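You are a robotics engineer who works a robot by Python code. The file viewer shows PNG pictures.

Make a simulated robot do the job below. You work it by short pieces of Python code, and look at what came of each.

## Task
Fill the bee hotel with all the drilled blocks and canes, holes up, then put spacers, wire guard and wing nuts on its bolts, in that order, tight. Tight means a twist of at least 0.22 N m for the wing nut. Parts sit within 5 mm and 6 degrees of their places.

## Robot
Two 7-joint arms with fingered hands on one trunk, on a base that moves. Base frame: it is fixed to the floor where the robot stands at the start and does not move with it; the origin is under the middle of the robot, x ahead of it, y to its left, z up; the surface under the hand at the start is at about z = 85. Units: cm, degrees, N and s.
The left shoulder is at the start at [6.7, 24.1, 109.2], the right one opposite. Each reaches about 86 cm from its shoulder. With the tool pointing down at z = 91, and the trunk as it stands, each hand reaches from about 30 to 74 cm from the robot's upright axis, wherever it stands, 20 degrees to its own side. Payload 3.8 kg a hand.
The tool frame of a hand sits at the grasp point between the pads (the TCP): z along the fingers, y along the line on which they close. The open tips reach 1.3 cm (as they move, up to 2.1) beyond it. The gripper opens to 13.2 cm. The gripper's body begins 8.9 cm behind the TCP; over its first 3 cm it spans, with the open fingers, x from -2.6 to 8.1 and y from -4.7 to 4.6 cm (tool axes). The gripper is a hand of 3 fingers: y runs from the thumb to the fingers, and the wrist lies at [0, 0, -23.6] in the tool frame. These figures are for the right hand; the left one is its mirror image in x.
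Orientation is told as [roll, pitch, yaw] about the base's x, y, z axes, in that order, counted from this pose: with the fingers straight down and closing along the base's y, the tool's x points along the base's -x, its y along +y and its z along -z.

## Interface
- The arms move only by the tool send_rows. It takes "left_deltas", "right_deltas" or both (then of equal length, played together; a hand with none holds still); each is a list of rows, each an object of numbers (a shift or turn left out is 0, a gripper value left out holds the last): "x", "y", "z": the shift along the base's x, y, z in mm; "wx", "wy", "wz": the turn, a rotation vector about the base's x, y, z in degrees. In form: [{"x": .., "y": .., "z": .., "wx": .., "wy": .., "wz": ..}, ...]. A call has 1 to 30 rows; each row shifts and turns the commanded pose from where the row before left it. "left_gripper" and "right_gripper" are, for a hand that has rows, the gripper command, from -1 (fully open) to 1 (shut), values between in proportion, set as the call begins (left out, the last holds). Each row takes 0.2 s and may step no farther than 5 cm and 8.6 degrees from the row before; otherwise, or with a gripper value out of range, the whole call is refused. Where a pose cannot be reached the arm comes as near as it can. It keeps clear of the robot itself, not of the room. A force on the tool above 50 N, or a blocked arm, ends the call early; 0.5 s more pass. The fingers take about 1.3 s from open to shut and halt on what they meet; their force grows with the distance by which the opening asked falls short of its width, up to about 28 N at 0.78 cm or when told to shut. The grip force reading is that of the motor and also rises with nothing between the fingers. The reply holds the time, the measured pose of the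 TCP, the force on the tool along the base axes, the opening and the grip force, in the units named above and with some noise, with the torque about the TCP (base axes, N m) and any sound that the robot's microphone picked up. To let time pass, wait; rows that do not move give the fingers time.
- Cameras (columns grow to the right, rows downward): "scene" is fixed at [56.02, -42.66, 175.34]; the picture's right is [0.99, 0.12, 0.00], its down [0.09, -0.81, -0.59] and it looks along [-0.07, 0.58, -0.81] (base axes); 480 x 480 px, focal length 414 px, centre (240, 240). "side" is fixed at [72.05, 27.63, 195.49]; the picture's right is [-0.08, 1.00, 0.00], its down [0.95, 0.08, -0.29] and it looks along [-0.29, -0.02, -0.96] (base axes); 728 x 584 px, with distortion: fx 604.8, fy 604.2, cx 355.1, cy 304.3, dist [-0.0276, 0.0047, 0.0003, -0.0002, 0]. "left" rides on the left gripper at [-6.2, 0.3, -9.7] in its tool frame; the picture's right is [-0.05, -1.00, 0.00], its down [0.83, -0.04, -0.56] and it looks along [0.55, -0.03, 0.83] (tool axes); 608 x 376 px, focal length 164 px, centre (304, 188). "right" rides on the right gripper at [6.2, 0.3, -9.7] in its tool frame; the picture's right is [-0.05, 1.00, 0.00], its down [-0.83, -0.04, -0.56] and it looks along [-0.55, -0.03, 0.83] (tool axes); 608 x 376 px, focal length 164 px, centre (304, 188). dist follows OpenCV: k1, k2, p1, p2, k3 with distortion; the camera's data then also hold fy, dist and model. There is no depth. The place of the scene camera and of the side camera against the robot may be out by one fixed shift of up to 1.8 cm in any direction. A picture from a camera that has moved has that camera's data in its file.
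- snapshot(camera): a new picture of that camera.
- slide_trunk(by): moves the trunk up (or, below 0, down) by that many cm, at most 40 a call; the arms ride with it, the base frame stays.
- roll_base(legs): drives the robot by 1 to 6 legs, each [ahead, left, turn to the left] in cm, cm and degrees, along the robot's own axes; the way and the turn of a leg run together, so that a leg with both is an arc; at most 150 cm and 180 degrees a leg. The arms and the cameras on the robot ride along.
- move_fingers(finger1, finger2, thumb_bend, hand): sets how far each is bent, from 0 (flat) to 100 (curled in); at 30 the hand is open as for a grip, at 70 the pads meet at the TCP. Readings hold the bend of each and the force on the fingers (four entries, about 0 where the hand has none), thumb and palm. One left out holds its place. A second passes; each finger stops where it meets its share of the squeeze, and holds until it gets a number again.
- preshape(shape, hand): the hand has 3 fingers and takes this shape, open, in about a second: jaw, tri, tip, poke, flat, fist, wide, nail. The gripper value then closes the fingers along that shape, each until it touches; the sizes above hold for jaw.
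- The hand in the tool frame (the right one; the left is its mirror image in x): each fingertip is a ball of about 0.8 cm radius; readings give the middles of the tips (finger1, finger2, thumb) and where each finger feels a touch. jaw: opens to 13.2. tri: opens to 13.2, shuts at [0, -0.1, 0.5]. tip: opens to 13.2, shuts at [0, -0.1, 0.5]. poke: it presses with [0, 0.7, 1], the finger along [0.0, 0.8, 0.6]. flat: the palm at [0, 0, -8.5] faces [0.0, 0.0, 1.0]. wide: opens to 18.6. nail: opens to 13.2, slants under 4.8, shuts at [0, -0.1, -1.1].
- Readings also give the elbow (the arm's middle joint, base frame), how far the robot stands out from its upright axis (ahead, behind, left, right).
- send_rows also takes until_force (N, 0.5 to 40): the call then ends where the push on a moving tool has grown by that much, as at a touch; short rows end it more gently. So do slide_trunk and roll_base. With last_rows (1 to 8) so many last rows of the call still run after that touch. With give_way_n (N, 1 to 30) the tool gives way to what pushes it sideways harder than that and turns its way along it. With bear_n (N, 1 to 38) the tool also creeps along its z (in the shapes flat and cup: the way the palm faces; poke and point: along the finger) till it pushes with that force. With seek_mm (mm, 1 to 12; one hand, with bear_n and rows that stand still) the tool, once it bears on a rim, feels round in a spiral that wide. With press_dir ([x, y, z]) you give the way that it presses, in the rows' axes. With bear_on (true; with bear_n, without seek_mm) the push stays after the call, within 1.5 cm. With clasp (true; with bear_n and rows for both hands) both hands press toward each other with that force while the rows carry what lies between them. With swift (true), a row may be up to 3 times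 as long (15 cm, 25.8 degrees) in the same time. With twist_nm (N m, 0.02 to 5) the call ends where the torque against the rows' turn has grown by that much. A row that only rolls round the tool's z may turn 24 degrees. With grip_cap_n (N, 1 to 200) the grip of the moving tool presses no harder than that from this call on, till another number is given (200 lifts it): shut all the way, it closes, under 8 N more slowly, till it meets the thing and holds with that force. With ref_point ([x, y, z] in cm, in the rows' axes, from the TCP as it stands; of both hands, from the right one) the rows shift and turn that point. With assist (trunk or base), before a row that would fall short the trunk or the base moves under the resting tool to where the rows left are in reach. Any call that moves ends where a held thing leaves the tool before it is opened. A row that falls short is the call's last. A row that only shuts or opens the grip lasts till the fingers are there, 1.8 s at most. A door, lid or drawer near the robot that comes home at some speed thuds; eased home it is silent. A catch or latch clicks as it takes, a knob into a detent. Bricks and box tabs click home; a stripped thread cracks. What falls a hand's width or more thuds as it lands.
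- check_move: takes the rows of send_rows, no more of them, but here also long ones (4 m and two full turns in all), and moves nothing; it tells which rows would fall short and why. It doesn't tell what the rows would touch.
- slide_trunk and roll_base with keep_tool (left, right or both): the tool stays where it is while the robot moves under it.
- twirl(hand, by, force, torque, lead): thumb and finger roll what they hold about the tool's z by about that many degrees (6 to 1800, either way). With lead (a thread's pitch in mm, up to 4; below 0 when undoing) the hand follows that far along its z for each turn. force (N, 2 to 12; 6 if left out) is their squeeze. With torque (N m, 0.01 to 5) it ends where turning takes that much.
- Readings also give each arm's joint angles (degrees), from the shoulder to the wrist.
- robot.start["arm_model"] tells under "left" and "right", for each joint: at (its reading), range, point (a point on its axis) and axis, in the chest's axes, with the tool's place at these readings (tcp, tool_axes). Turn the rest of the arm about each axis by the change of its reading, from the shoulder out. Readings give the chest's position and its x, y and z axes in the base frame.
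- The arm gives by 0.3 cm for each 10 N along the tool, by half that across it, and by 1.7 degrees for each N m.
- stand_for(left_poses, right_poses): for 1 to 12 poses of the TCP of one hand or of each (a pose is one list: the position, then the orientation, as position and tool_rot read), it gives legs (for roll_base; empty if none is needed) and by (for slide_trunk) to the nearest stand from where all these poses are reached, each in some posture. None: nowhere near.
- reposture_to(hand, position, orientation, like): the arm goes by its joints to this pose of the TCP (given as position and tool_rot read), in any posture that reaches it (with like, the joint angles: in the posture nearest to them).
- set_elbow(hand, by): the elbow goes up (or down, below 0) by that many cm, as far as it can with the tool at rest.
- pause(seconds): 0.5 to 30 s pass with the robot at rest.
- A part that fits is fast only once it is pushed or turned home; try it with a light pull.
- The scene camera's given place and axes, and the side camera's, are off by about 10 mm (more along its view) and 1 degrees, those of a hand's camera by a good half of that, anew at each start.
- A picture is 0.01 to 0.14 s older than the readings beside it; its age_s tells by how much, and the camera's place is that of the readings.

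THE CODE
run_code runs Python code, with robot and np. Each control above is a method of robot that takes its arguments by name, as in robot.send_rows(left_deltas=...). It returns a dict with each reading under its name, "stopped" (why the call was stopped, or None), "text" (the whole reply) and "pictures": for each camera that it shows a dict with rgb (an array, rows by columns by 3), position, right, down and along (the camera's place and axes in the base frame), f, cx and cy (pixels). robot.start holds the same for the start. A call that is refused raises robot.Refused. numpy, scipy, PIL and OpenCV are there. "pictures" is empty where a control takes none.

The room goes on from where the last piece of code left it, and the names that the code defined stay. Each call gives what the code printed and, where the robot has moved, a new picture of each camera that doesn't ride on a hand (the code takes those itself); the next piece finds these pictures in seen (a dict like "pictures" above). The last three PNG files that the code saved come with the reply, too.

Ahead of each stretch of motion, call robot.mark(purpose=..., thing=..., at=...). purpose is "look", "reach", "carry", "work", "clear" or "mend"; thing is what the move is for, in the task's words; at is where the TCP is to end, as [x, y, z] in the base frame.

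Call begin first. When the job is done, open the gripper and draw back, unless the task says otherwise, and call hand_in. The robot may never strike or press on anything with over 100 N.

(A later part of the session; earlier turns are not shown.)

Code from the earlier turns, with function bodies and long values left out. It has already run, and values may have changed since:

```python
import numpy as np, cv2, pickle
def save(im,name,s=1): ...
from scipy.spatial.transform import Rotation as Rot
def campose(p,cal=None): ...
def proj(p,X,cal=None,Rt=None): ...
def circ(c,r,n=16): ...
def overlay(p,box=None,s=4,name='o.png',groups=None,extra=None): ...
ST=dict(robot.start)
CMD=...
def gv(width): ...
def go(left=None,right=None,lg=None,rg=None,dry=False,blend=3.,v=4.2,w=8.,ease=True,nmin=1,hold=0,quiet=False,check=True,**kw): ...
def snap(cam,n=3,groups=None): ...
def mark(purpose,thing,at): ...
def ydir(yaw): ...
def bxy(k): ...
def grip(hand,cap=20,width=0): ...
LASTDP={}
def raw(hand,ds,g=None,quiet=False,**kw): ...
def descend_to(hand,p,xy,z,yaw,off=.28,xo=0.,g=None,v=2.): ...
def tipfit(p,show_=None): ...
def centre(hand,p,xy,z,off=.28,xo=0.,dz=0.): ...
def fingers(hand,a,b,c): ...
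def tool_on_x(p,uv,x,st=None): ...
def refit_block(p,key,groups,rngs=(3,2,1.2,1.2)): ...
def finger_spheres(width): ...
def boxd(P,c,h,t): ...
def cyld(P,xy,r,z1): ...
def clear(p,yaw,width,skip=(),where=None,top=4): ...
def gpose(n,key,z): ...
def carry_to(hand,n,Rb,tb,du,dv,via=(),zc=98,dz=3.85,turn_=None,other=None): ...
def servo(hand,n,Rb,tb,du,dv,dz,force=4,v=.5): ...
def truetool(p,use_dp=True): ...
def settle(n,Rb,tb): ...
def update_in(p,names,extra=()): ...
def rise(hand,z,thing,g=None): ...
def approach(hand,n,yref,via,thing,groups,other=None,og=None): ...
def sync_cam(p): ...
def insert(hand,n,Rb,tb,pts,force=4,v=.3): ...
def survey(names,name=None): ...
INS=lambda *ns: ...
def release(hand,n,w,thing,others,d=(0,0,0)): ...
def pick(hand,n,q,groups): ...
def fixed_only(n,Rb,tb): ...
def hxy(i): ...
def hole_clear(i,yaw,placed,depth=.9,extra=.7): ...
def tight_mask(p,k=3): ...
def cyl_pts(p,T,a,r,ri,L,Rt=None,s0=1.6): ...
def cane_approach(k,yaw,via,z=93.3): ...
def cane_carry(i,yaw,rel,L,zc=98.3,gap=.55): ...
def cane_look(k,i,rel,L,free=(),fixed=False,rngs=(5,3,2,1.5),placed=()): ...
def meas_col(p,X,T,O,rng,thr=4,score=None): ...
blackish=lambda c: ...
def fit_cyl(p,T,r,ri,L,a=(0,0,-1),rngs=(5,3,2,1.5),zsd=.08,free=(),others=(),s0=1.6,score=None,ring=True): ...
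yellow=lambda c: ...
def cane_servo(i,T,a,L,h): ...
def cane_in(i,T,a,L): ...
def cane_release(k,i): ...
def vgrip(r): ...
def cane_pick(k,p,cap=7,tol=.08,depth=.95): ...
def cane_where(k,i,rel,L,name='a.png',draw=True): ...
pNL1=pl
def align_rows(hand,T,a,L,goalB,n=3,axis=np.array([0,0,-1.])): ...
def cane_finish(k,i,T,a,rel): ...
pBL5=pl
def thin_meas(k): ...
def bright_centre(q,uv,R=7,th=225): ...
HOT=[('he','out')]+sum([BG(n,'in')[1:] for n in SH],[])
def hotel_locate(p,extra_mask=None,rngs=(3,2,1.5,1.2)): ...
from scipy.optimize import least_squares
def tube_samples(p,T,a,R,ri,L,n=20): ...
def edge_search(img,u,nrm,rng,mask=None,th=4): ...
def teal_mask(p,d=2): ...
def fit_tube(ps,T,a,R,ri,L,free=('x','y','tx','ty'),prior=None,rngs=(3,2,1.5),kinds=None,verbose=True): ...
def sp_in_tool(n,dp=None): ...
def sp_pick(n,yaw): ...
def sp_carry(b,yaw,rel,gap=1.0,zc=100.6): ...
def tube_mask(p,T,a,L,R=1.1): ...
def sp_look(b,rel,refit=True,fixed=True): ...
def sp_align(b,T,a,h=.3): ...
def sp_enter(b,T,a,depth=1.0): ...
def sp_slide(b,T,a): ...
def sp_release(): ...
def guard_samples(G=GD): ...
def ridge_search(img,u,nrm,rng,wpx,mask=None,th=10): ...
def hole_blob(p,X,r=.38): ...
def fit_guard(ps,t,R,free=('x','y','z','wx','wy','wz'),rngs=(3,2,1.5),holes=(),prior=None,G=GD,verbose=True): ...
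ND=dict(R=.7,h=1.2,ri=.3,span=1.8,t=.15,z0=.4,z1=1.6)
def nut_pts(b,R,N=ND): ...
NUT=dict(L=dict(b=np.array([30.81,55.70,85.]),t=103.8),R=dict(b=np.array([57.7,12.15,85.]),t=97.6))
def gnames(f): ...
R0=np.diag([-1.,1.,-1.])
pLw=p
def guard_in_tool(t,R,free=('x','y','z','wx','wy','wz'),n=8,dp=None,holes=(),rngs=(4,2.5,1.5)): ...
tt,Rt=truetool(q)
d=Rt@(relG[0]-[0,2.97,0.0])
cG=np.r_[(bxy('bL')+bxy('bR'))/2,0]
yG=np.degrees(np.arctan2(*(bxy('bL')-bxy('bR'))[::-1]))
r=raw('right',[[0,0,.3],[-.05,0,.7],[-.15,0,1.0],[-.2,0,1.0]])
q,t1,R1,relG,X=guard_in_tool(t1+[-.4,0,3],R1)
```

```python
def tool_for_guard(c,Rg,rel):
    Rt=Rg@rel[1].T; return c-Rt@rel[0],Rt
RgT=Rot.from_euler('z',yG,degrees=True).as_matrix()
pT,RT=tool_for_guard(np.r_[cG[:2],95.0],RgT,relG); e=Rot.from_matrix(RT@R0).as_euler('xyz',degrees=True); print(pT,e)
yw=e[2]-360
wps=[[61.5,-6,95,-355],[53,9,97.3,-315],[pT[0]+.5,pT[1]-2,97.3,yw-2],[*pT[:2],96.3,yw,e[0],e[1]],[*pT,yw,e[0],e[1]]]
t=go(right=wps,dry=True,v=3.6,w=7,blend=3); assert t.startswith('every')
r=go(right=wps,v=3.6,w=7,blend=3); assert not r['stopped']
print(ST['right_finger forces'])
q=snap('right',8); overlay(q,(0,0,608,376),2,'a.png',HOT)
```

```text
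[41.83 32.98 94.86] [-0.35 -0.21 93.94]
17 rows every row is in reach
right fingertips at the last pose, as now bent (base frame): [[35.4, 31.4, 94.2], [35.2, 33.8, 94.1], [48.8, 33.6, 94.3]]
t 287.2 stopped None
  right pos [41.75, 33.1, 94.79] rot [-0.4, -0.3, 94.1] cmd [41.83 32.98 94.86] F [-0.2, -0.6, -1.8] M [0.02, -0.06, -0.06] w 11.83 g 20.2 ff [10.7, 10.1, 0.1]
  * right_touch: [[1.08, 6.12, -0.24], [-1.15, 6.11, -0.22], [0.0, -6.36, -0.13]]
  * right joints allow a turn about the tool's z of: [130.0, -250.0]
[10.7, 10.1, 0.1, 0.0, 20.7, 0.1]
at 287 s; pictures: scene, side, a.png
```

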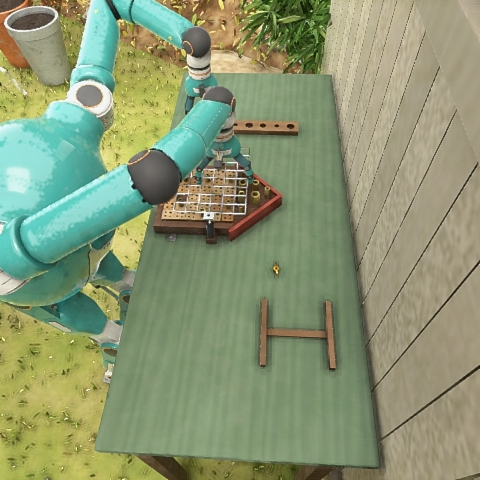

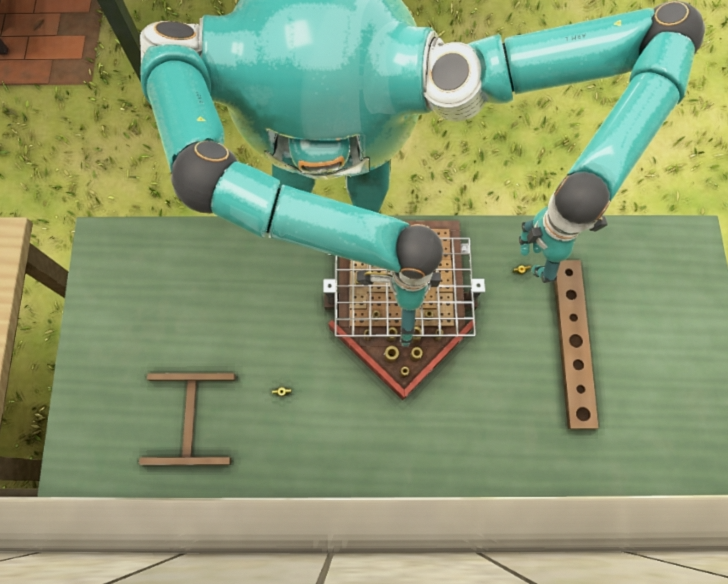

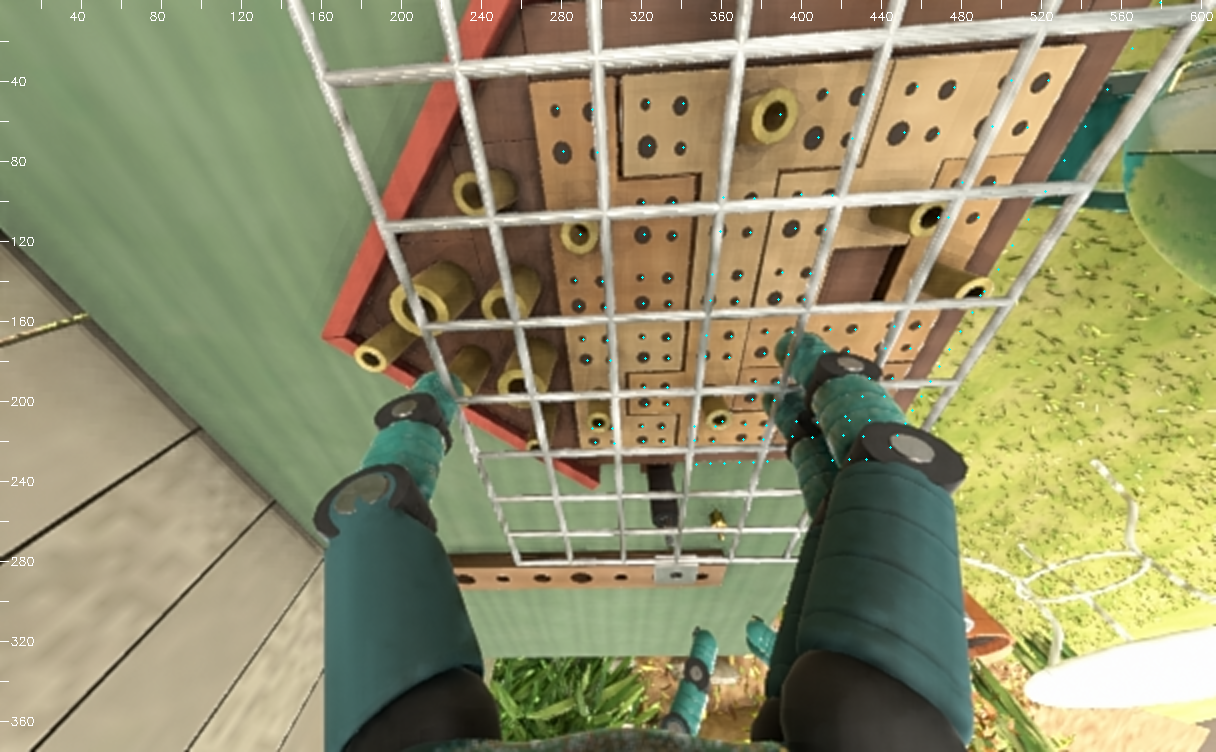

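```python
import cv2
def wire_mask(p,t,R,extra=2.0):
    H_,W_=p['rgb'].shape[:2]; m=np.zeros((H_,W_),np.uint8); Rc,c=campose(p)
    segs=[([i*3.,j*3.,0],[i*3.+3,j*3.,0]) for i in range(-4,4) for j in range(-3,4)]+[([i*3.,j*3.,0],[i*3.,j*3.+3,0]) for i in range(-4,5) for j in range(-3,3)]
    for a_,b_ in segs:
        P=t+np.array([a_,b_])@R.T; dep=(P-c)@Rc[:,2]
        if dep.min()<1.5: continue
        u=proj(p,P).round().astype(int); cv2.line(m,tuple(map(int,u[0])),tuple(map(int,u[1])),1,int(.35*p['f']/dep.min()+2*extra))
    for sg in(1,-1):
        P=t+np.array([[sg*12,-1.4,0],[sg*14.5,-1.4,0],[sg*14.5,1.4,0],[sg*12,1.4,0]])@R.T
        if ((P-c)@Rc[:,2]).min()>1.5: cv2.fillConvexPoly(m,proj(p,P).round().astype(np.int32),1)
    return m>0
def guard_state(rel,draw=True):
    q=snap('right',8); q['dp']=LASTDP.get('right',np.zeros(6)).copy()*[0,0,0,1,1,1]; q['gmask']=teal_mask(q,3); tt,Rt=truetool(q)
    t,R,_,X=fit_guard([q],tt+Rt@rel[0],Rt@rel[1],rngs=(3,2,1.5),verbose=False); rel=(Rt.T@(t-tt),Rt.T@R); print('in tool',rel[0],Rot.from_matrix(R0@rel[1]).as_euler('xyz',degrees=True))
    hotel_locate(q,wire_mask(q,t,R),rngs=(5,3,2,1.5,1.2)); tt,Rt=truetool(q); t=tt+Rt@rel[0]; R=Rt@rel[1]
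    def report(nm,t,R):
        Hh=t+np.array([[-13,0,0],[13,0,0.]])@R.T; print(nm,'R hole off',Hh[0,:2]-bxy('bR'),'z',round(Hh[0,2],2),'| L hole off',Hh[1,:2]-bxy('bL'),'z',round(Hh[1,2],2),'rpy',Rot.from_matrix(R).as_euler('xyz',degrees=True))
    report('right cam',t,R)
    l=snap('left',8); l['dp']=pLw['dp'].copy(); keep=dict(CMD['left']); hotel_locate(l,wire_mask(l,t,R,1.5)); CMD['left']=keep; l['gmask']=teal_mask(l,3)
    s_=snap('scene',6); d_=snap('side',6)
    for x in(s_,d_): x['gmask']=teal_mask(x,3)
    t2,R2_,_,X2=fit_guard([l,s_,d_],t,R,rngs=(2,1.5),holes=[(0,1),(1,0),(2,0),(2,1)]); report('others',t2,R2_)
    if draw:
        ims=[]
        for x,b,hw,sc in((l,'bL',20,11),(d_,'bL',14,15),(d_,'bR',14,15),(s_,'bR',14,15)):
            k=1 if b=='bL' else -1; Hc=t+R@[13*k,0,.2]; u=proj(x,(Hc+np.r_[bxy(b),93.7])/2).round().astype(int)
            Y=np.vstack([np.c_[circ(Hc[:2],.38)[0],np.full(16,Hc[2])],[np.r_[bxy(b),93.7]]]); ims.append(overlay(x,(u[0]-hw,u[1]-hw,u[0]+hw,u[1]+hw),sc,None,[],Y)[:420,:420])
        save(np.hstack(ims),'a.png')
    return q,rel,(t,R),(t2,R2_)
q,relG,gA,gB=guard_state(relG)
overlay(q,(150,0,600,300),3,'b.png')
```

```text
in tool [ 0.05  2.91 -0.16] [0.51 0.35 0.25]
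located dp [-0.06 -0.07  0.16  0.07  0.08 -0.05] n 142 med 0.07
right cam R hole off [-0.04  0.02] z 95.13 | L hole off [-0.04 -0.03] z 95.15 rpy [ 0.31 -0.05 94.26]
located dp [ 0.18  0.08 -0.01  0.01 -0.11  0.15] n 107 med 0.09
guard [38.87 32.69 95.14] rpy [ 0.2  -0.1  94.16] {} n [248, 172, 199] med [0.24, 0.22, 0.2] holes [array([-0.14,  0.19]), array([-0.28,  0.2 ]), array([ 0.31, -0.4 ]), array([-0.28, -0.08])]
others R hole off [-0.09  0.  ] z 95.11 | L hole off [-0.05 -0.04] z 95.16 rpy [ 0.2  -0.1  94.16]
at 287 s; pictures: a.png, b.png
```

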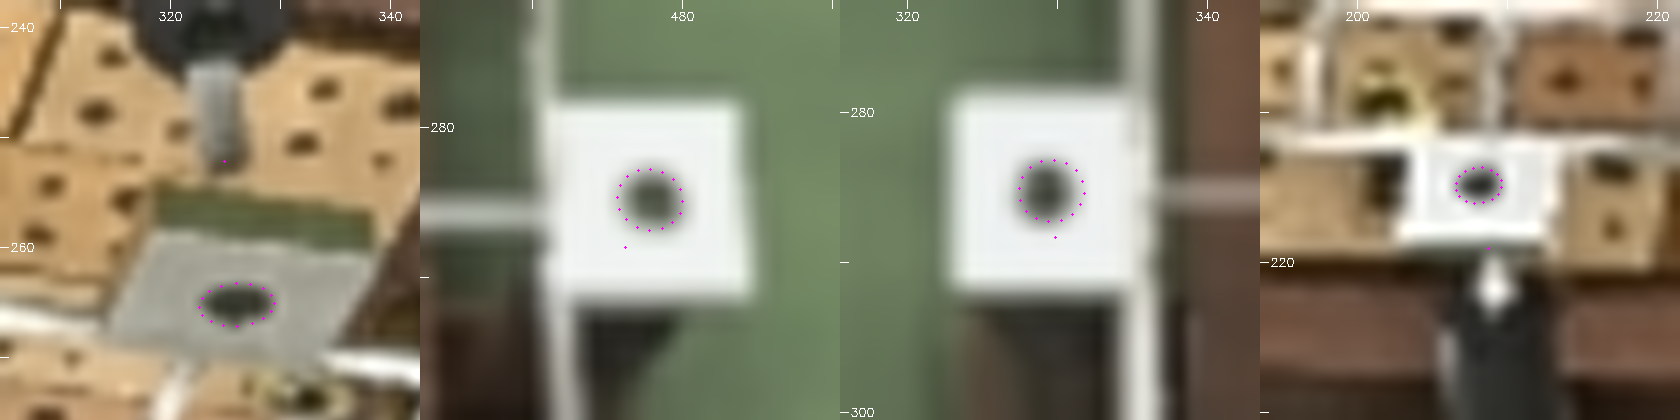

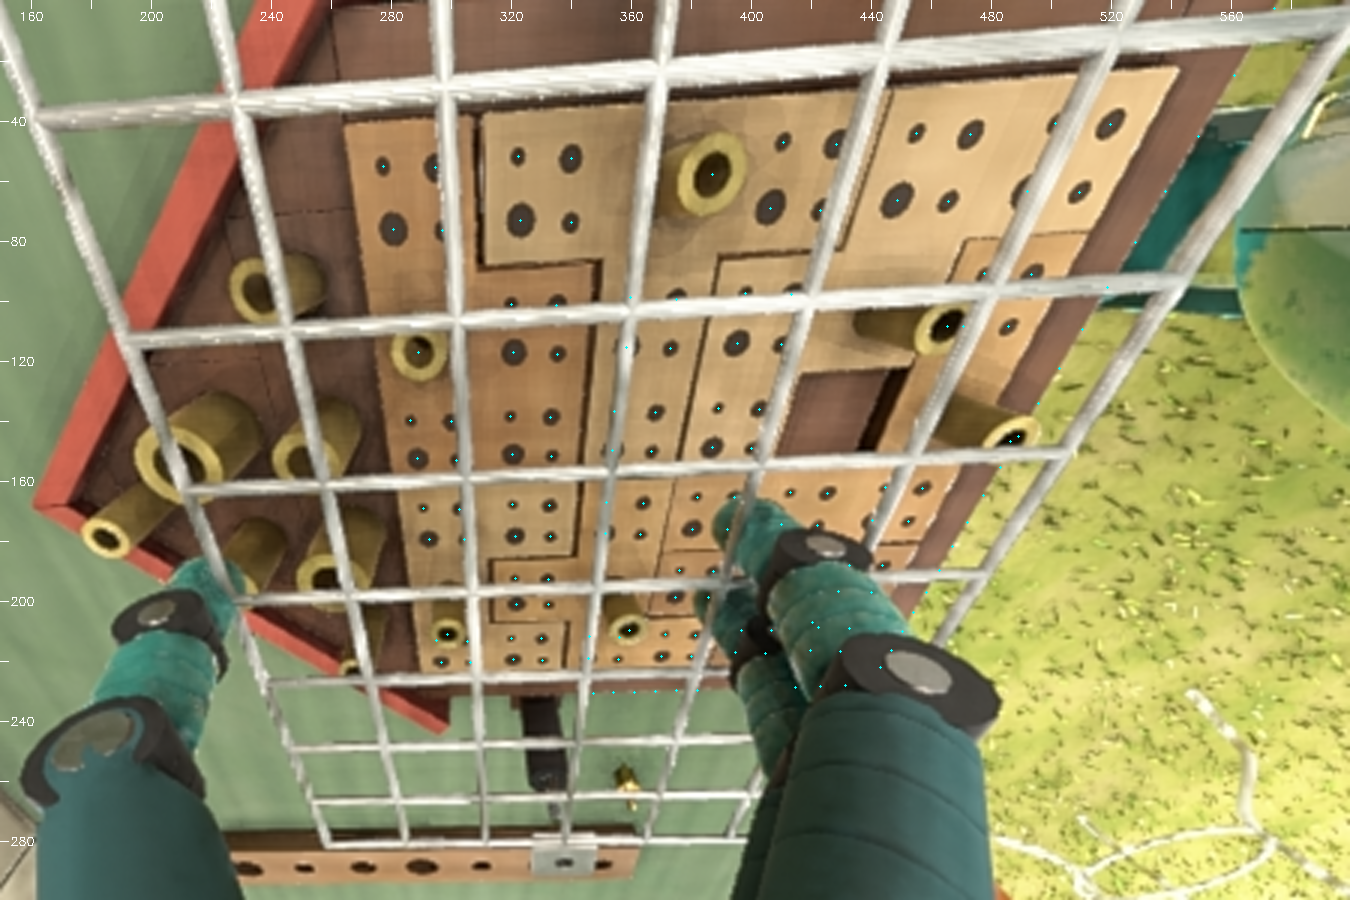

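```python
r=raw('right',[[.03,0,-.3],[.02,0,-.4],[0,0,-.25]],until_force=2.5); assert not r['stopped']
q,relG,gA,gB=guard_state(relG)
```

```text
t 288.2 stopped None
  right pos [41.78, 33.04, 93.61] rot [-0.2, -0.4, 93.8] cmd [41.84 32.96 94.05] F [0.6, 0.5, -1.8] M [0.02, -0.07, -0.03] w 11.83 g 20.1 ff [10.6, 10.0, 0.1]
  * right_touch: [[1.08, 6.13, -0.14], [-1.24, 6.05, -0.22], [0.02, -6.35, -0.08]]
  * right joints allow a turn about the tool's z of: [130.0, -250.0]
  tips [[1.18, 6.59, 0.46], [-1.24, 6.6, 0.55], [-0.01, -6.91, 0.49]] [35.0, 35.0, 34.0] [10.6, 10.0, 0.1, 0.0, 20.6, 0.1]
in tool [ 0.05  2.9  -0.16] [0.5  0.2  0.25]
located dp [-0.02 -0.01 -0.02  0.05 -0.04  0.03] n 119 med 0.05
right cam R hole off [-0.03  0.02] z 93.93 | L hole off [ 0.01 -0.03] z 94.08 rpy [ 0.29 -0.33 94.17]
located dp [ 0.18  0.06  0.02  0.05 -0.12  0.14] n 81 med 0.08
guard [38.94 32.67 94.04] rpy [ 0.17 -0.39 94.15] {} n [237, 179, 190] med [0.18, 0.14, 0.26] holes [array([-0.03,  0.19]), array([-0.2 ,  0.04]), array([0.25, 0.14]), array([-0.24,  0.06])]
others R hole off [-0.03 -0.02] z 93.96 | L hole off [ 0.02 -0.07] z 94.13 rpy [ 0.17 -0.39 94.15]
at 288 s; pictures: scene, side, a.png
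```

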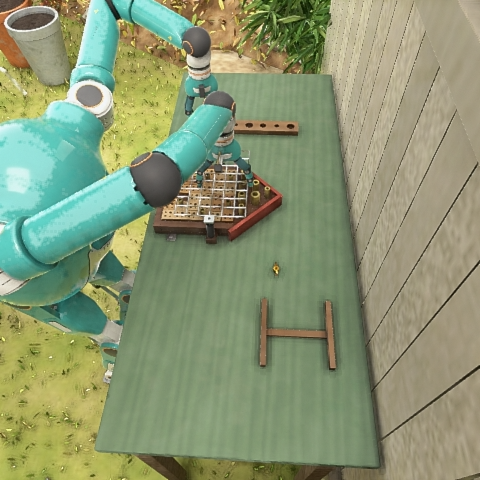

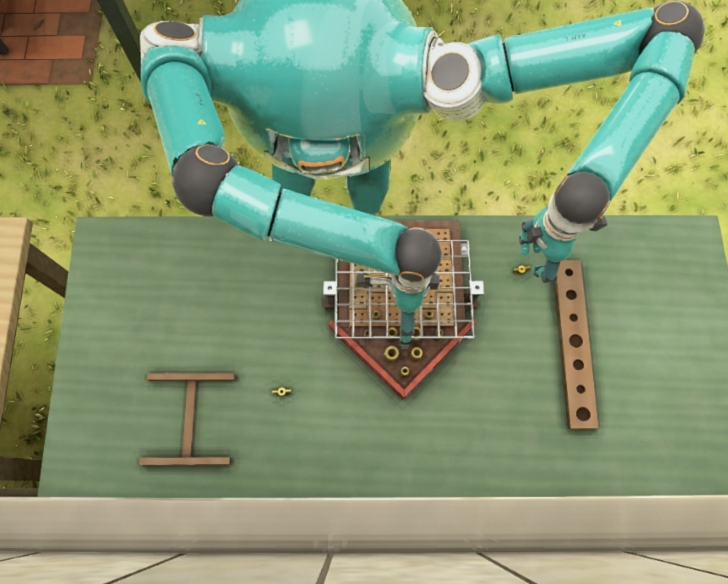

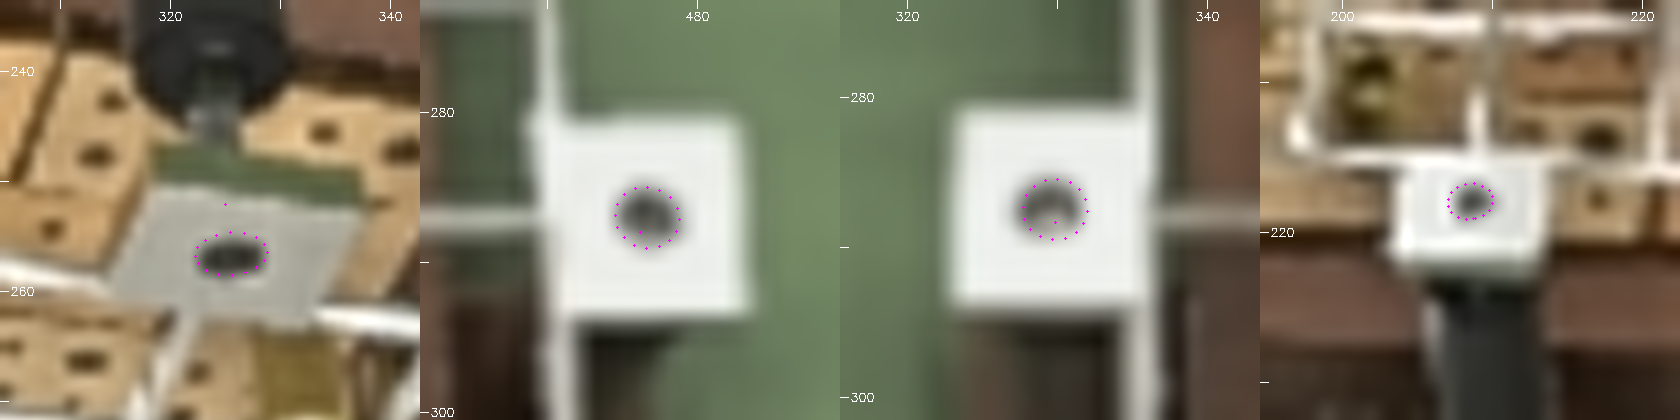

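```python
r=raw('right',[[0,.02,-.15]]+[[0,0,-.15]]*3+[[0,0,-.25]]*4+[[0,0,-.12]]*2,until_force=3)
q,relG,gA,gB=guard_state(relG)
```

```text
t 291.1 stopped stopped in row 10 (right hand): the force on the tool changed by as much as was asked; the commanded pose now lies on the row's line, as far along as the tool got
  right pos [41.82, 33.25, 92.12] rot [-0.2, -0.4, 93.9] cmd [41.82 33.25 92.12] F [-0.5, 1.0, -1.0] M [-0.01, -0.05, -0.03] w 11.8 g 20.0 ff [10.7, 10.1, 0.0]
  * right_touch: [[1.14, 6.12, -0.23], [-1.21, 6.15, -0.23], [0.04, -6.26, -0.09]]
  * right joints allow a turn about the tool's z of: [130.0, -250.0]
  * stopped in row 10 (right hand): the force on the tool changed by as much as was asked; the commanded pose now lies on the row's line, as far along as the tool got
  tips [[1.18, 6.59, 0.46], [-1.24, 6.6, 0.55], [-0.01, -6.91, 0.49]] [35.0, 35.0, 34.0] [10.7, 10.1, 0.0, 0.0, 20.8, 0.1]
in tool [ 0.05  2.9  -0.18] [0.63 0.5  0.26]
located dp [-0.04 -0.11 -0.1   0.05  0.04 -0.04] n 123 med 0.1
right cam R hole off [-0.04  0.07] z 92.32 | L hole off [-0.    0.02] z 92.32 rpy [ 0.49 -0.   94.2 ]
located dp [ 0.18  0.09 -0.01 -0.03 -0.11  0.12] n 48 med 0.07
guard [38.94 32.72 92.37] rpy [ 0.33  0.08 94.13] {} n [261, 177, 189] med [0.16, 0.16, 0.22] holes [array([-0.43,  0.81]), array([-0.56,  0.15]), array([-0.41, -0.29]), array([-0.42, -0.21])]
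others R hole off [-0.03  0.03] z 92.39 | L hole off [ 0.03 -0.02] z 92.36 rpy [ 0.33  0.08 94.13]
at 291 s; pictures: scene, side, a.png
```

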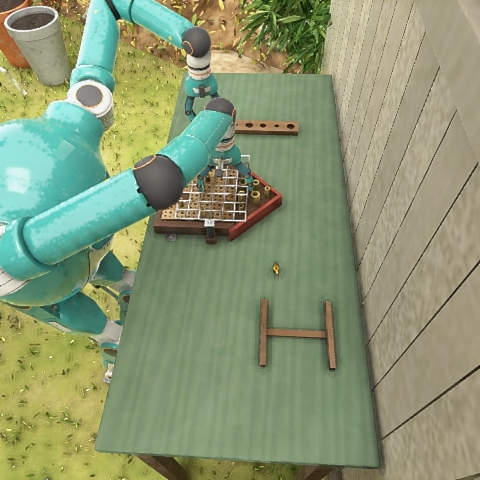

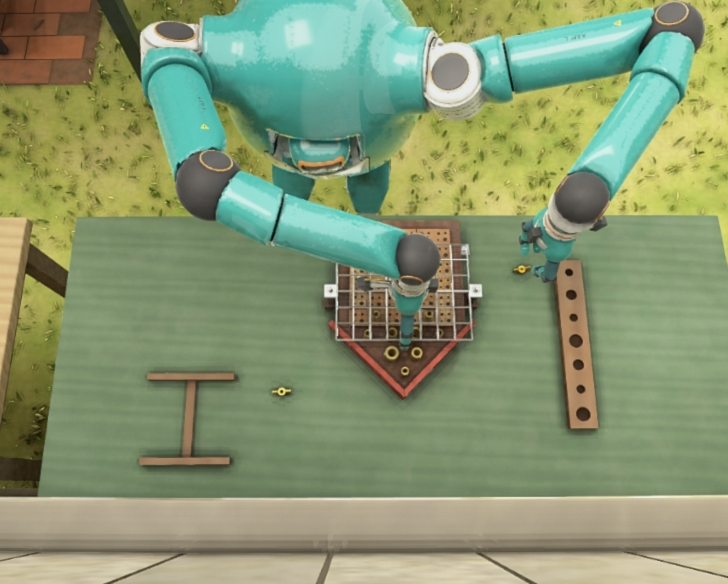

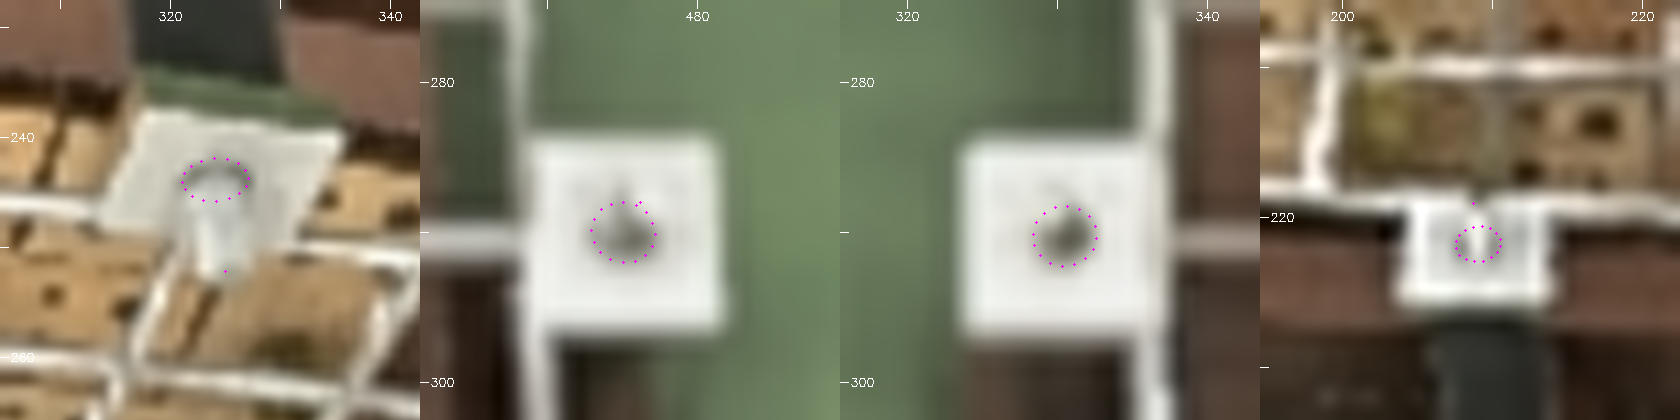

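```python
p0=CMD['right']['p']; mark('clear','wire guard',[p0[0],p0[1],95.5])
r=raw('right',[[0,0,0],[0,0,0]],g=-1); print(ST['right_width'],ST['right_finger forces']); assert ST['right_width']>13.0 and max(ST['right_finger forces'])<1
r=raw('right',[[0,0,.3],[0,0,.5],[0,0,.7],[0,0,1.0],[0,0,1.0]],until_force=2.5); assert not r['stopped']
```

```text
t 292.4 stopped None
  right pos [41.83, 33.25, 92.12] rot [-0.1, -0.4, 93.8] cmd [41.81 33.01 92.15] F [-1.1, 0.3, 0.8] M [0.02, 0.01, 0.01] w 13.17 g 0.0 ff [0.0, 0.1, 0.1]
  * left_mean force: [-0.14, -0.02, 0.29]
  * right_mean force: [0.01, 0.04, -0.27]
  * right joints allow a turn about the tool's z of: [130.0, -250.0]
  tips [[1.2, 7.36, 0.48], [-1.17, 7.27, 0.48], [0.0, -7.51, 0.39]] [30.0, 30.0, 30.0] [0.0, 0.1, 0.1, 0.1, 0.0, 0.0]
13.17 [0.0, 0.1, 0.1, 0.1, 0.0, 0.0]
t 294.3 stopped None
  right pos [41.87, 33.09, 95.7] rot [-0.6, -0.4, 94.0] cmd [41.81 33.01 95.65] F [-0.2, 0.3, 0.2] M [-0.02, -0.01, -0.01] w 13.17 g 0.1 ff [0.0, 0.1, 0.0]
  * right joints allow a turn about the tool's z of: [120.0, -250.0]
  tips [[1.2, 7.36, 0.48], [-1.17, 7.27, 0.48], [0.0, -7.51, 0.39]] [30.0, 30.0, 30.0] [0.0, 0.1, 0.0, 0.0, 0.0, 0.1]
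at 294 s; pictures: scene, side
```

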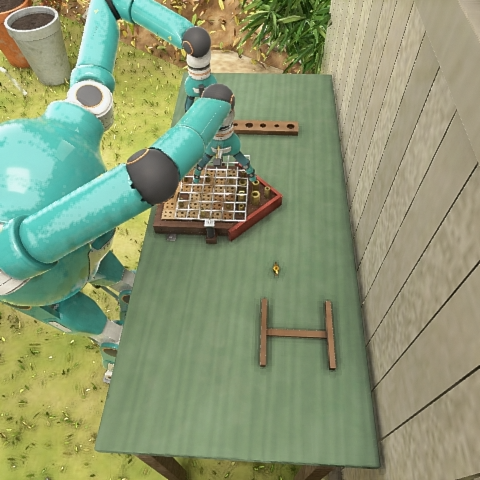

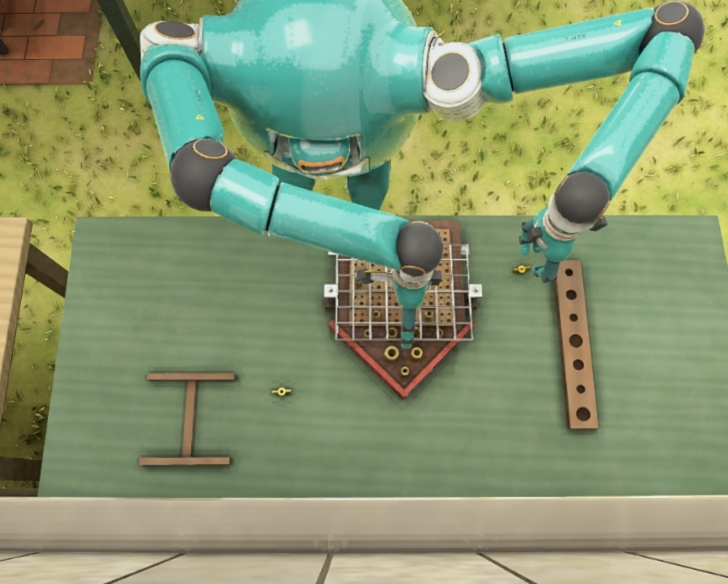

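```python
N=NUT['R']; yaw=N['t']-360; g=N['b'][:2]-.28*ydir(yaw); mark('reach','wing nut',[*g,86.55])
r=go(right=[[44,30,97,-266],[g[0]-1,g[1]+1.5,95,yaw],[*g,92,yaw],[*g,88.8,yaw]],rg=gv(2.2),blend=2.5); assert not r['stopped']
q=snap('right',8); q['dp']=np.zeros(6); pNR=q
ND.update(span=1.7,z1=1.75,z0=.35)
Rzd=lambda t: Rot.from_euler('z',t,degrees=True).as_matrix()
overlay(q,(270,125,340,205),12,'a.png',[],nut_pts(N['b'],Rzd(N['t'])))
overlay(q,(0,0,608,376),2,'b.png',HOT)
```

```text
t 296.8 stopped None
  right pos [58.29, 12.29, 88.74] rot [-0.1, 0.3, 97.6] cmd [57.98 12.19 88.8 ] F [0.2, 0.0, 0.0] M [0.04, -0.02, 0.0] w 2.51 g 0.1 ff [0.1, 0.0, 0.1]
  * right joints allow a turn about the tool's z of: [130.0, -220.0]
at 297 s; pictures: scene, side, a.png, b.png
```

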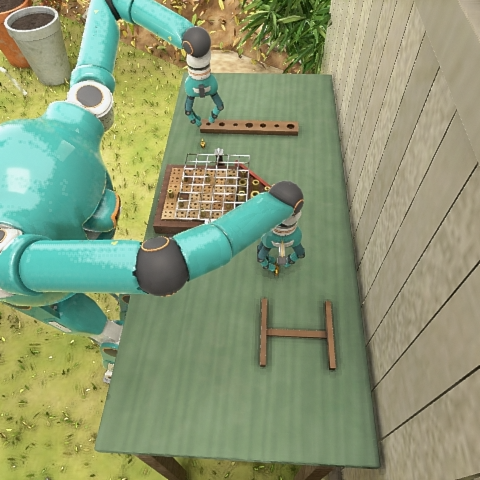

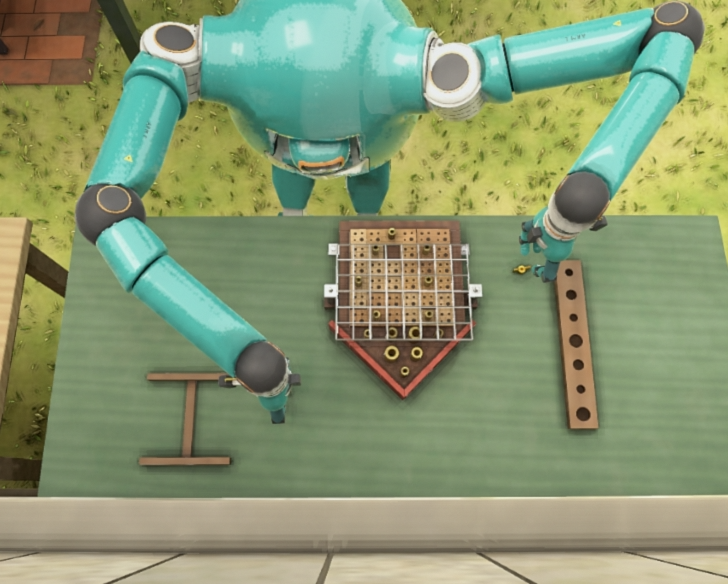

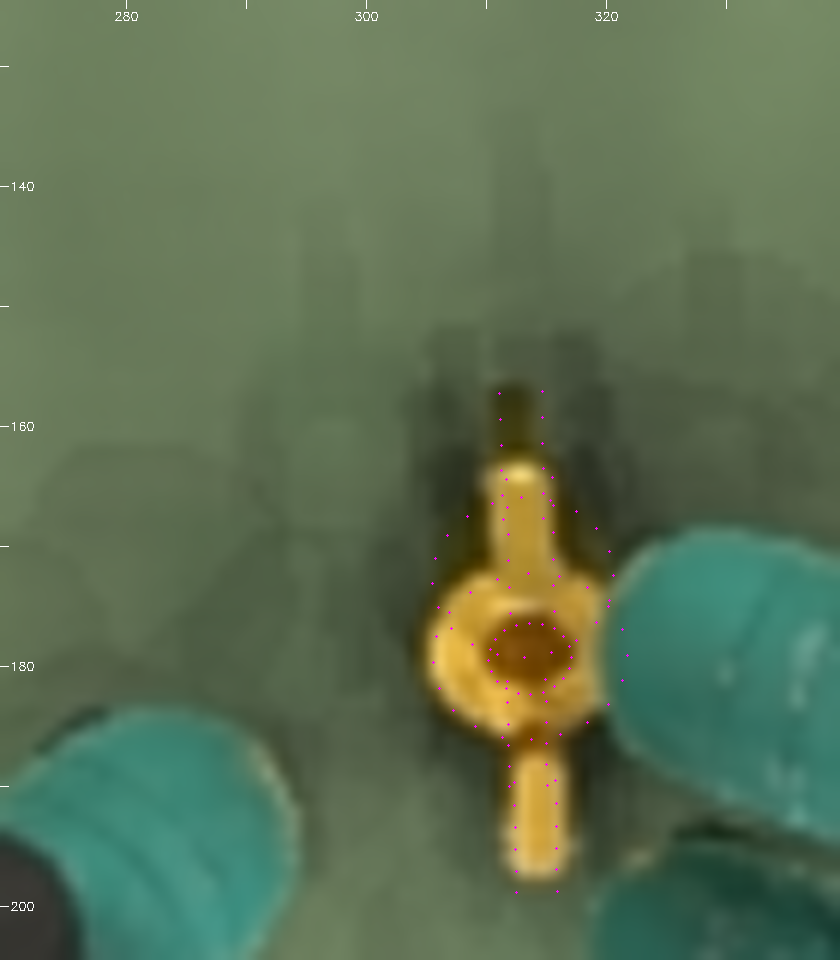

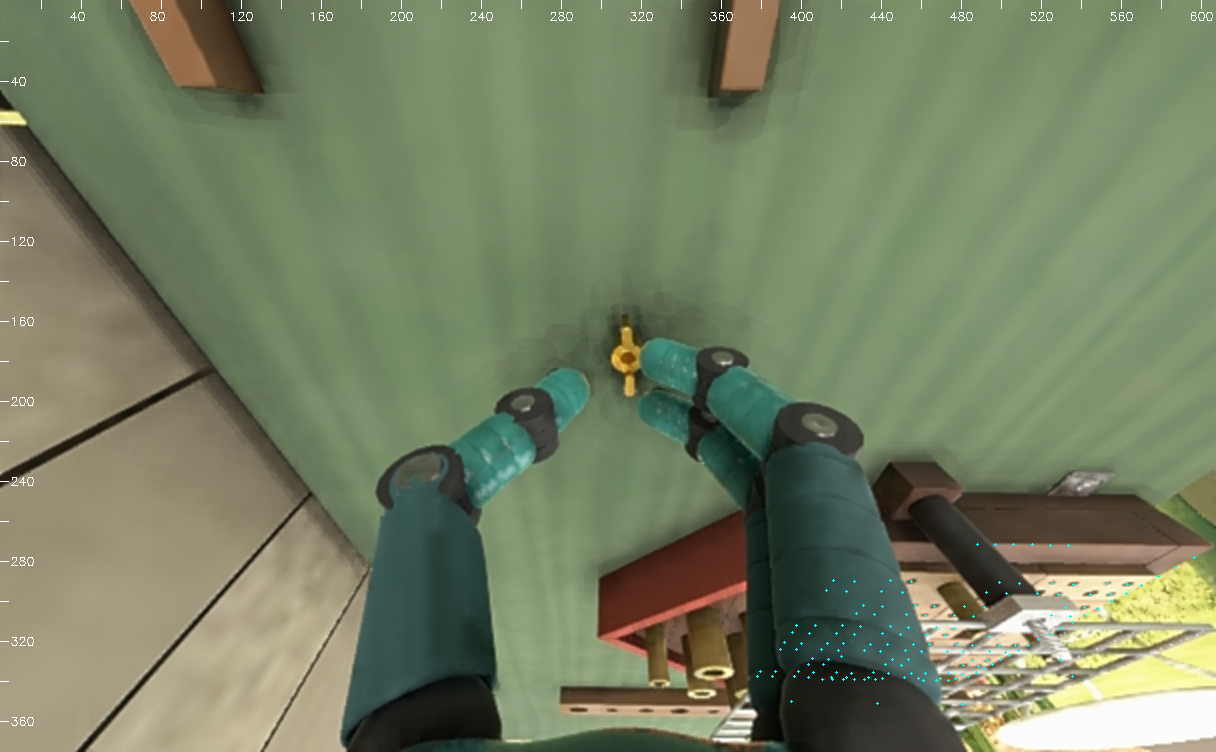

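```python
def nut_edges(N,cam_l):
    P=[];D=[]
    for t in np.linspace(0,2*np.pi,28,endpoint=False):
        c=np.array([np.cos(t),np.sin(t),0]); d=np.array([-np.sin(t),np.cos(t),0])
        if abs(c[1])*N['R']>N['t']+.1:
            P.append(c*N['R']+[0,0,N['h']]); D.append(d)
            if c@(cam_l-c*N['R'])>0: P.append(c*N['R']); D.append(d)
        P.append(c*N['ri']+[0,0,N['h']]); D.append(d)
    for sg in(1,-1):
        for x in np.linspace(.85,1.45,5):
            for y in(-1,1): P.append([sg*x,y*N['t'],N['z1']]); D.append([1,0,0])
        for y in(-.05,0,.05):
            P.append([sg*N['st'],y,N['z1']]); D.append([0,1,0])
            if sg*cam_l[0]>2: P.append([sg*N['span'],y,N['z0']]); D.append([0,1,0])
        if sg*cam_l[0]>2:
            for f in(.15,.3,.45):
                for y in(-1,1): P.append([sg*N['span'],y*N['t'],N['z0']+f*(N['z1']-N['z0'])]); D.append([0,0,1])
    return np.array(P,float),np.array(D,float)
def nut_hidden(P,c,N):
    hid=np.zeros(len(P),bool); d=c-P; d/=np.linalg.norm(d,axis=1)[:,None]
    for s_ in np.arange(.06,4,.05):
        Q=P+s_*d; r=np.hypot(Q[:,0],Q[:,1]); m=.03
        hid|=(r<N['R']-m)&(Q[:,2]>m)&(Q[:,2]<N['h']-m)
        hid|=(abs(Q[:,0])>.6)&(abs(Q[:,0])<N['span']-m)&(abs(Q[:,1])<N['t']-m)&(Q[:,2]>N['z0']+m)&(Q[:,2]<N['z1']-m)
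    return hid
def fit_nut(ps,b,R,free=('x','y','wz'),rngs=(3,2,1.2),prior=None,verbose=True,skip_hole=False):
    nm=['x','y','z','wx','wy','wz','R','h','ri','span','t','z0','z1','st']; v=np.r_[b,0,0,0,[ND[k] for k in nm[6:]]]; v0=v.copy(); idx=[nm.index(n) for n in free]
    sg=dict(x=1,y=1,z=.5,wx=8,wy=8,wz=15,R=.1,h=.2,ri=.1,span=.1,t=.05,z0=.2,z1=.2,st=.1); sg.update(prior or {}); sg=np.array([sg[n] for n in free])
    unp=lambda v:(v[:3],R@Rot.from_rotvec(np.radians(v[3:6])).as_matrix(),dict(zip(nm[6:],v[6:])))
    imgs=[p['rgb'].astype(float) for p in ps]; masks=[p['tmask'] if 'tmask' in p else teal_mask(p,2) for p in ps]; N0=dict(ND)
    for rng in rngs:
        obs=[]; b_,R_,N_=unp(v)
        for p,img,m in zip(ps,imgs,masks):
            cl=R_.T@(campose(p)[1]-b_); P,D=nut_edges(N_,cl); u=proj(p,b_+P@R_.T); tt=proj(p,b_+(P+.03*D)@R_.T)-u; tt/=np.linalg.norm(tt,axis=1)[:,None]; nr=np.c_[-tt[:,1],tt[:,0]]
            o=edge_search(img,u,nr,rng,m,th=8); ok=np.isfinite(o)&~nut_hidden(P,cl,N_)
            if skip_hole: ok&=np.hypot(P[:,0],P[:,1])>.5
            obs.append((ok,u+np.nan_to_num(o)[:,None]*nr,nr,P,dict(N_),cl))
        def res(x):
            w=v.copy(); w[idx]=x; b_,R_,N_=unp(w); out=[]
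            for p,(ok,uo,nr,P,Nr,cl) in zip(ps,obs):
                if any(k in free for k in nm[6:]):
                    P2=nut_edges(N_,cl)[0]; P=P2 if len(P2)==len(P) else P
                out.append((((proj(p,b_+P@R_.T)-uo)*nr).sum(1))[ok]/.3)
            return np.concatenate(out+[(x-v0[idx])/sg])
        s_=least_squares(res,v[idx],loss='soft_l1'); v[idx]=s_.x
    b_,R_,N_=unp(v); X=[b_+o[3][o[0]]@R_.T for o in obs]
    if verbose: print('nut',b_,'rpy',Rot.from_matrix(R_).as_euler('xyz',degrees=True),{k:round(float(x),2) for k,x in N_.items() if k in free},'n',[int(o[0].sum()) for o in obs],'med',round(float(np.median(abs(s_.fun[:-len(idx)])))*.3,2))
    return b_,R_,N_,X
ND['st']=1.62
bL_,RL_,N_,X=fit_nut([pNL1,pBL5,pLw],NUT['L']['b'],Rzd(NUT['L']['t']),free=('x','y','wz','R','h','ri','t','z1','st','z0','span'))
b_,R_,N2_,X2=fit_nut([q],N['b'],Rzd(N['t']),free=('x','y','wz','R','h','ri','t','z1','st','z0','span'))
im=[overlay(pNL1,(360,141,400,183),12,None,[],X[0]),overlay(pLw,(273,115,313,157),12,None,[],X[2]),overlay(q,(293,155,333,197),12,None,[],X2[0])]
save(np.hstack(im),'a.png')
```

```text
nut [30.83 55.69 85.  ] rpy [  0.     0.   105.29] {'R': 0.7, 'h': 1.26, 'ri': 0.29, 'span': 1.7, 't': 0.16, 'z0': 0.43, 'z1': 1.69, 'st': 1.66} n [90, 94, 91] med 0.17
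nut [57.59 12.76 85.  ] rpy [ 0.    0.   99.51] {'R': 0.78, 'h': 0.04, 'ri': 0.35, 'span': 1.76, 't': 0.21, 'z0': -1.13, 'z1': 0.55, 'st': 1.85} n [86] med 0.15
at 297 s; pictures: a.png
```

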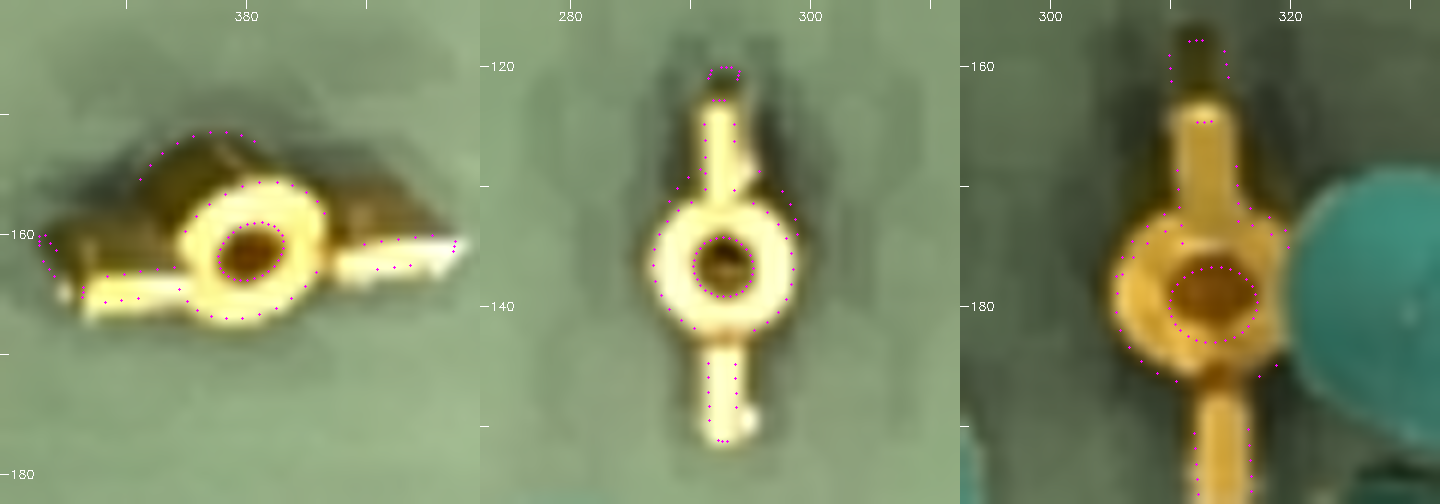

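```python
ND.update(R=.7,h=1.26,ri=.3,span=1.7,t=.17,z0=.4,z1=1.7,st=1.65); NUT['L'].update(b=bL_,t=105.0)
def nut_rel(q,b,R):
    tt,Rt=truetool(q); rel=(Rt.T@(b-tt),Rt.T@R); print('nut base in tool',rel[0],'rpy',Rot.from_matrix(R0@rel[1]).as_euler('xyz',degrees=True)); return rel
b_,R_,_,X=fit_nut([q],N['b'],Rzd(N['t'])); rel=nut_rel(q,b_,R_); N['b']=b_; N['t']=Rot.from_matrix(R_).as_euler('xyz',degrees=True)[2]
tt,Rt=truetool(q); d=Rt@(rel[0]-[0.,.28,1.5]); wz=Rot.from_matrix(R0@rel[1]).as_euler('xyz',degrees=True)[2]; print(d,wz)
r=raw('right',[[d[0]*.6,d[1]*.6,-.3,0,0,wz*.6],[d[0]*.4,d[1]*.4,-.4,0,0,wz*.4]]+[[0,0,(d[2]+.7+.4)/3]]*3+[[0,0,-.25],[0,0,-.15]],until_force=2.5,grip_cap_n=8)
q=snap('right',8); q['dp']=np.zeros(6); b_,R_,_,X=fit_nut([q],N['b'],Rzd(N['t'])); rel=nut_rel(q,b_,R_)
overlay(q,(270,145,350,225),11,'a.png',[],X[0])
```

```text
nut [57.73 12.05 85.  ] rpy [ 0.    0.   99.65] {} n [88] med 0.28
nut base in tool [0.02 0.49 3.72] rpy [ 0.11 -0.2   2.04]
[-0.21 -0.05 -2.22] 2.0429865127047324
t 298.6 stopped None
  right pos [57.93, 12.27, 86.49] rot [-0.3, 0.2, 99.8] cmd [57.77 12.13 86.58] F [0.9, 0.3, 0.0] M [-0.01, 0.02, 0.0] w 2.14 g 0.0 ff [0.0, 0.1, 0.0]
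  * right joints allow a turn about the tool's z of: [130.0, -220.0]
  tips [[1.15, 1.88, 0.45], [-1.16, 1.82, 0.46], [0.02, -2.09, 0.39]] [64.0, 64.0, 63.0] [0.0, 0.1, 0.0, 0.0, 0.1, 0.0]
nut [57.69 12.02 85.  ] rpy [ 0.    0.   99.29] {} n [94] med 0.23
nut base in tool [0.04 0.09 1.5 ] rpy [ 0.17 -0.13 -0.67]
at 299 s; pictures: scene, side, a.png
```

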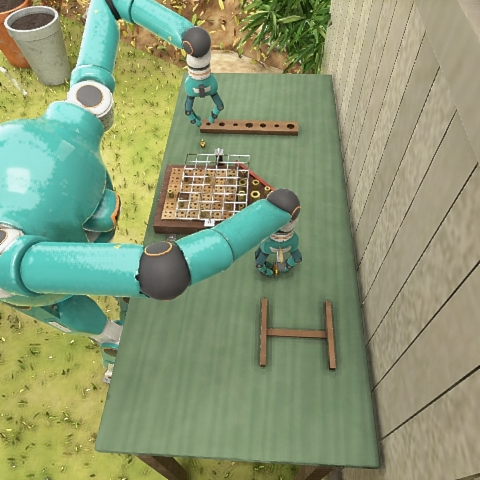

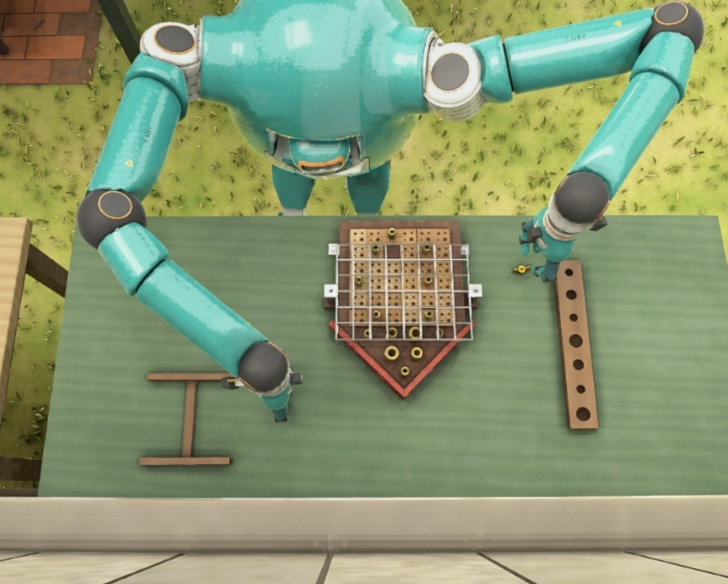

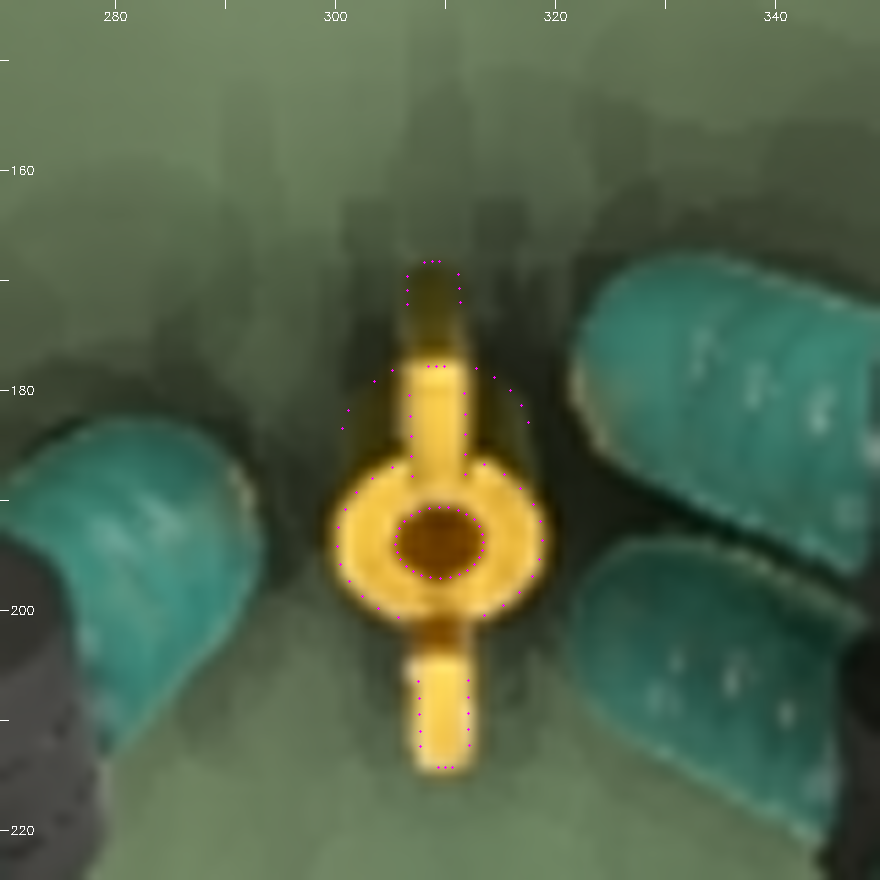

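```python
r=raw('right',[[0,0,-.12]],until_force=2.5,quiet=True); print(r['stopped'],ST['right_force'])
r=grip('right',8); print(ST['right_finger forces'],ST.get('right_touch'),ST['right_force'])
q=snap('right',8); q['dp']=np.zeros(6); b_,R_,_,X=fit_nut([q],b_,R_,free=('x','y','wx','wy','wz')); rel=nut_rel(q,b_,R_)
overlay(q,(270,145,350,225),11,'a.png',[],X[0])
```

```text
None [-0.5, -0.8, 2.0]
t 300.3 stopped None
  right pos [57.92, 12.28, 86.46] rot [-0.2, 0.2, 99.8] cmd [57.77 12.13 86.46] F [-0.7, 0.0, 1.6] M [0.02, 0.0, 0.01] w 0.52 g 7.8 ff [4.3, 3.6, 0.1]
  * left_mean force: [-0.07, 0.04, 0.01]
  * right_mean force: [-0.81, -0.01, 2.62]
  * right_touch: [[1.0, 0.52, 0.73], [-1.24, 0.53, 0.66], [-0.02, -0.44, 0.47]]
  * right joints allow a turn about the tool's z of: [130.0, -220.0]
  tips [[1.22, 1.1, 0.47], [-1.15, 0.98, 0.51], [-0.06, -1.19, 0.45]]
[4.3, 3.6, 0.1, 0.0, 6.6, 0.0] [[1.0, 0.52, 0.73], [-1.24, 0.53, 0.66], [-0.02, -0.44, 0.47]] [-0.7, 0.0, 1.6]
nut [57.62 12.05 85.  ] rpy [-1.12 -0.73 98.65] {} n [84] med 0.17
nut base in tool [0.01 0.14 1.47] rpy [-0.97 -0.87 -1.3 ]
at 300 s; pictures: scene, side, a.png
```

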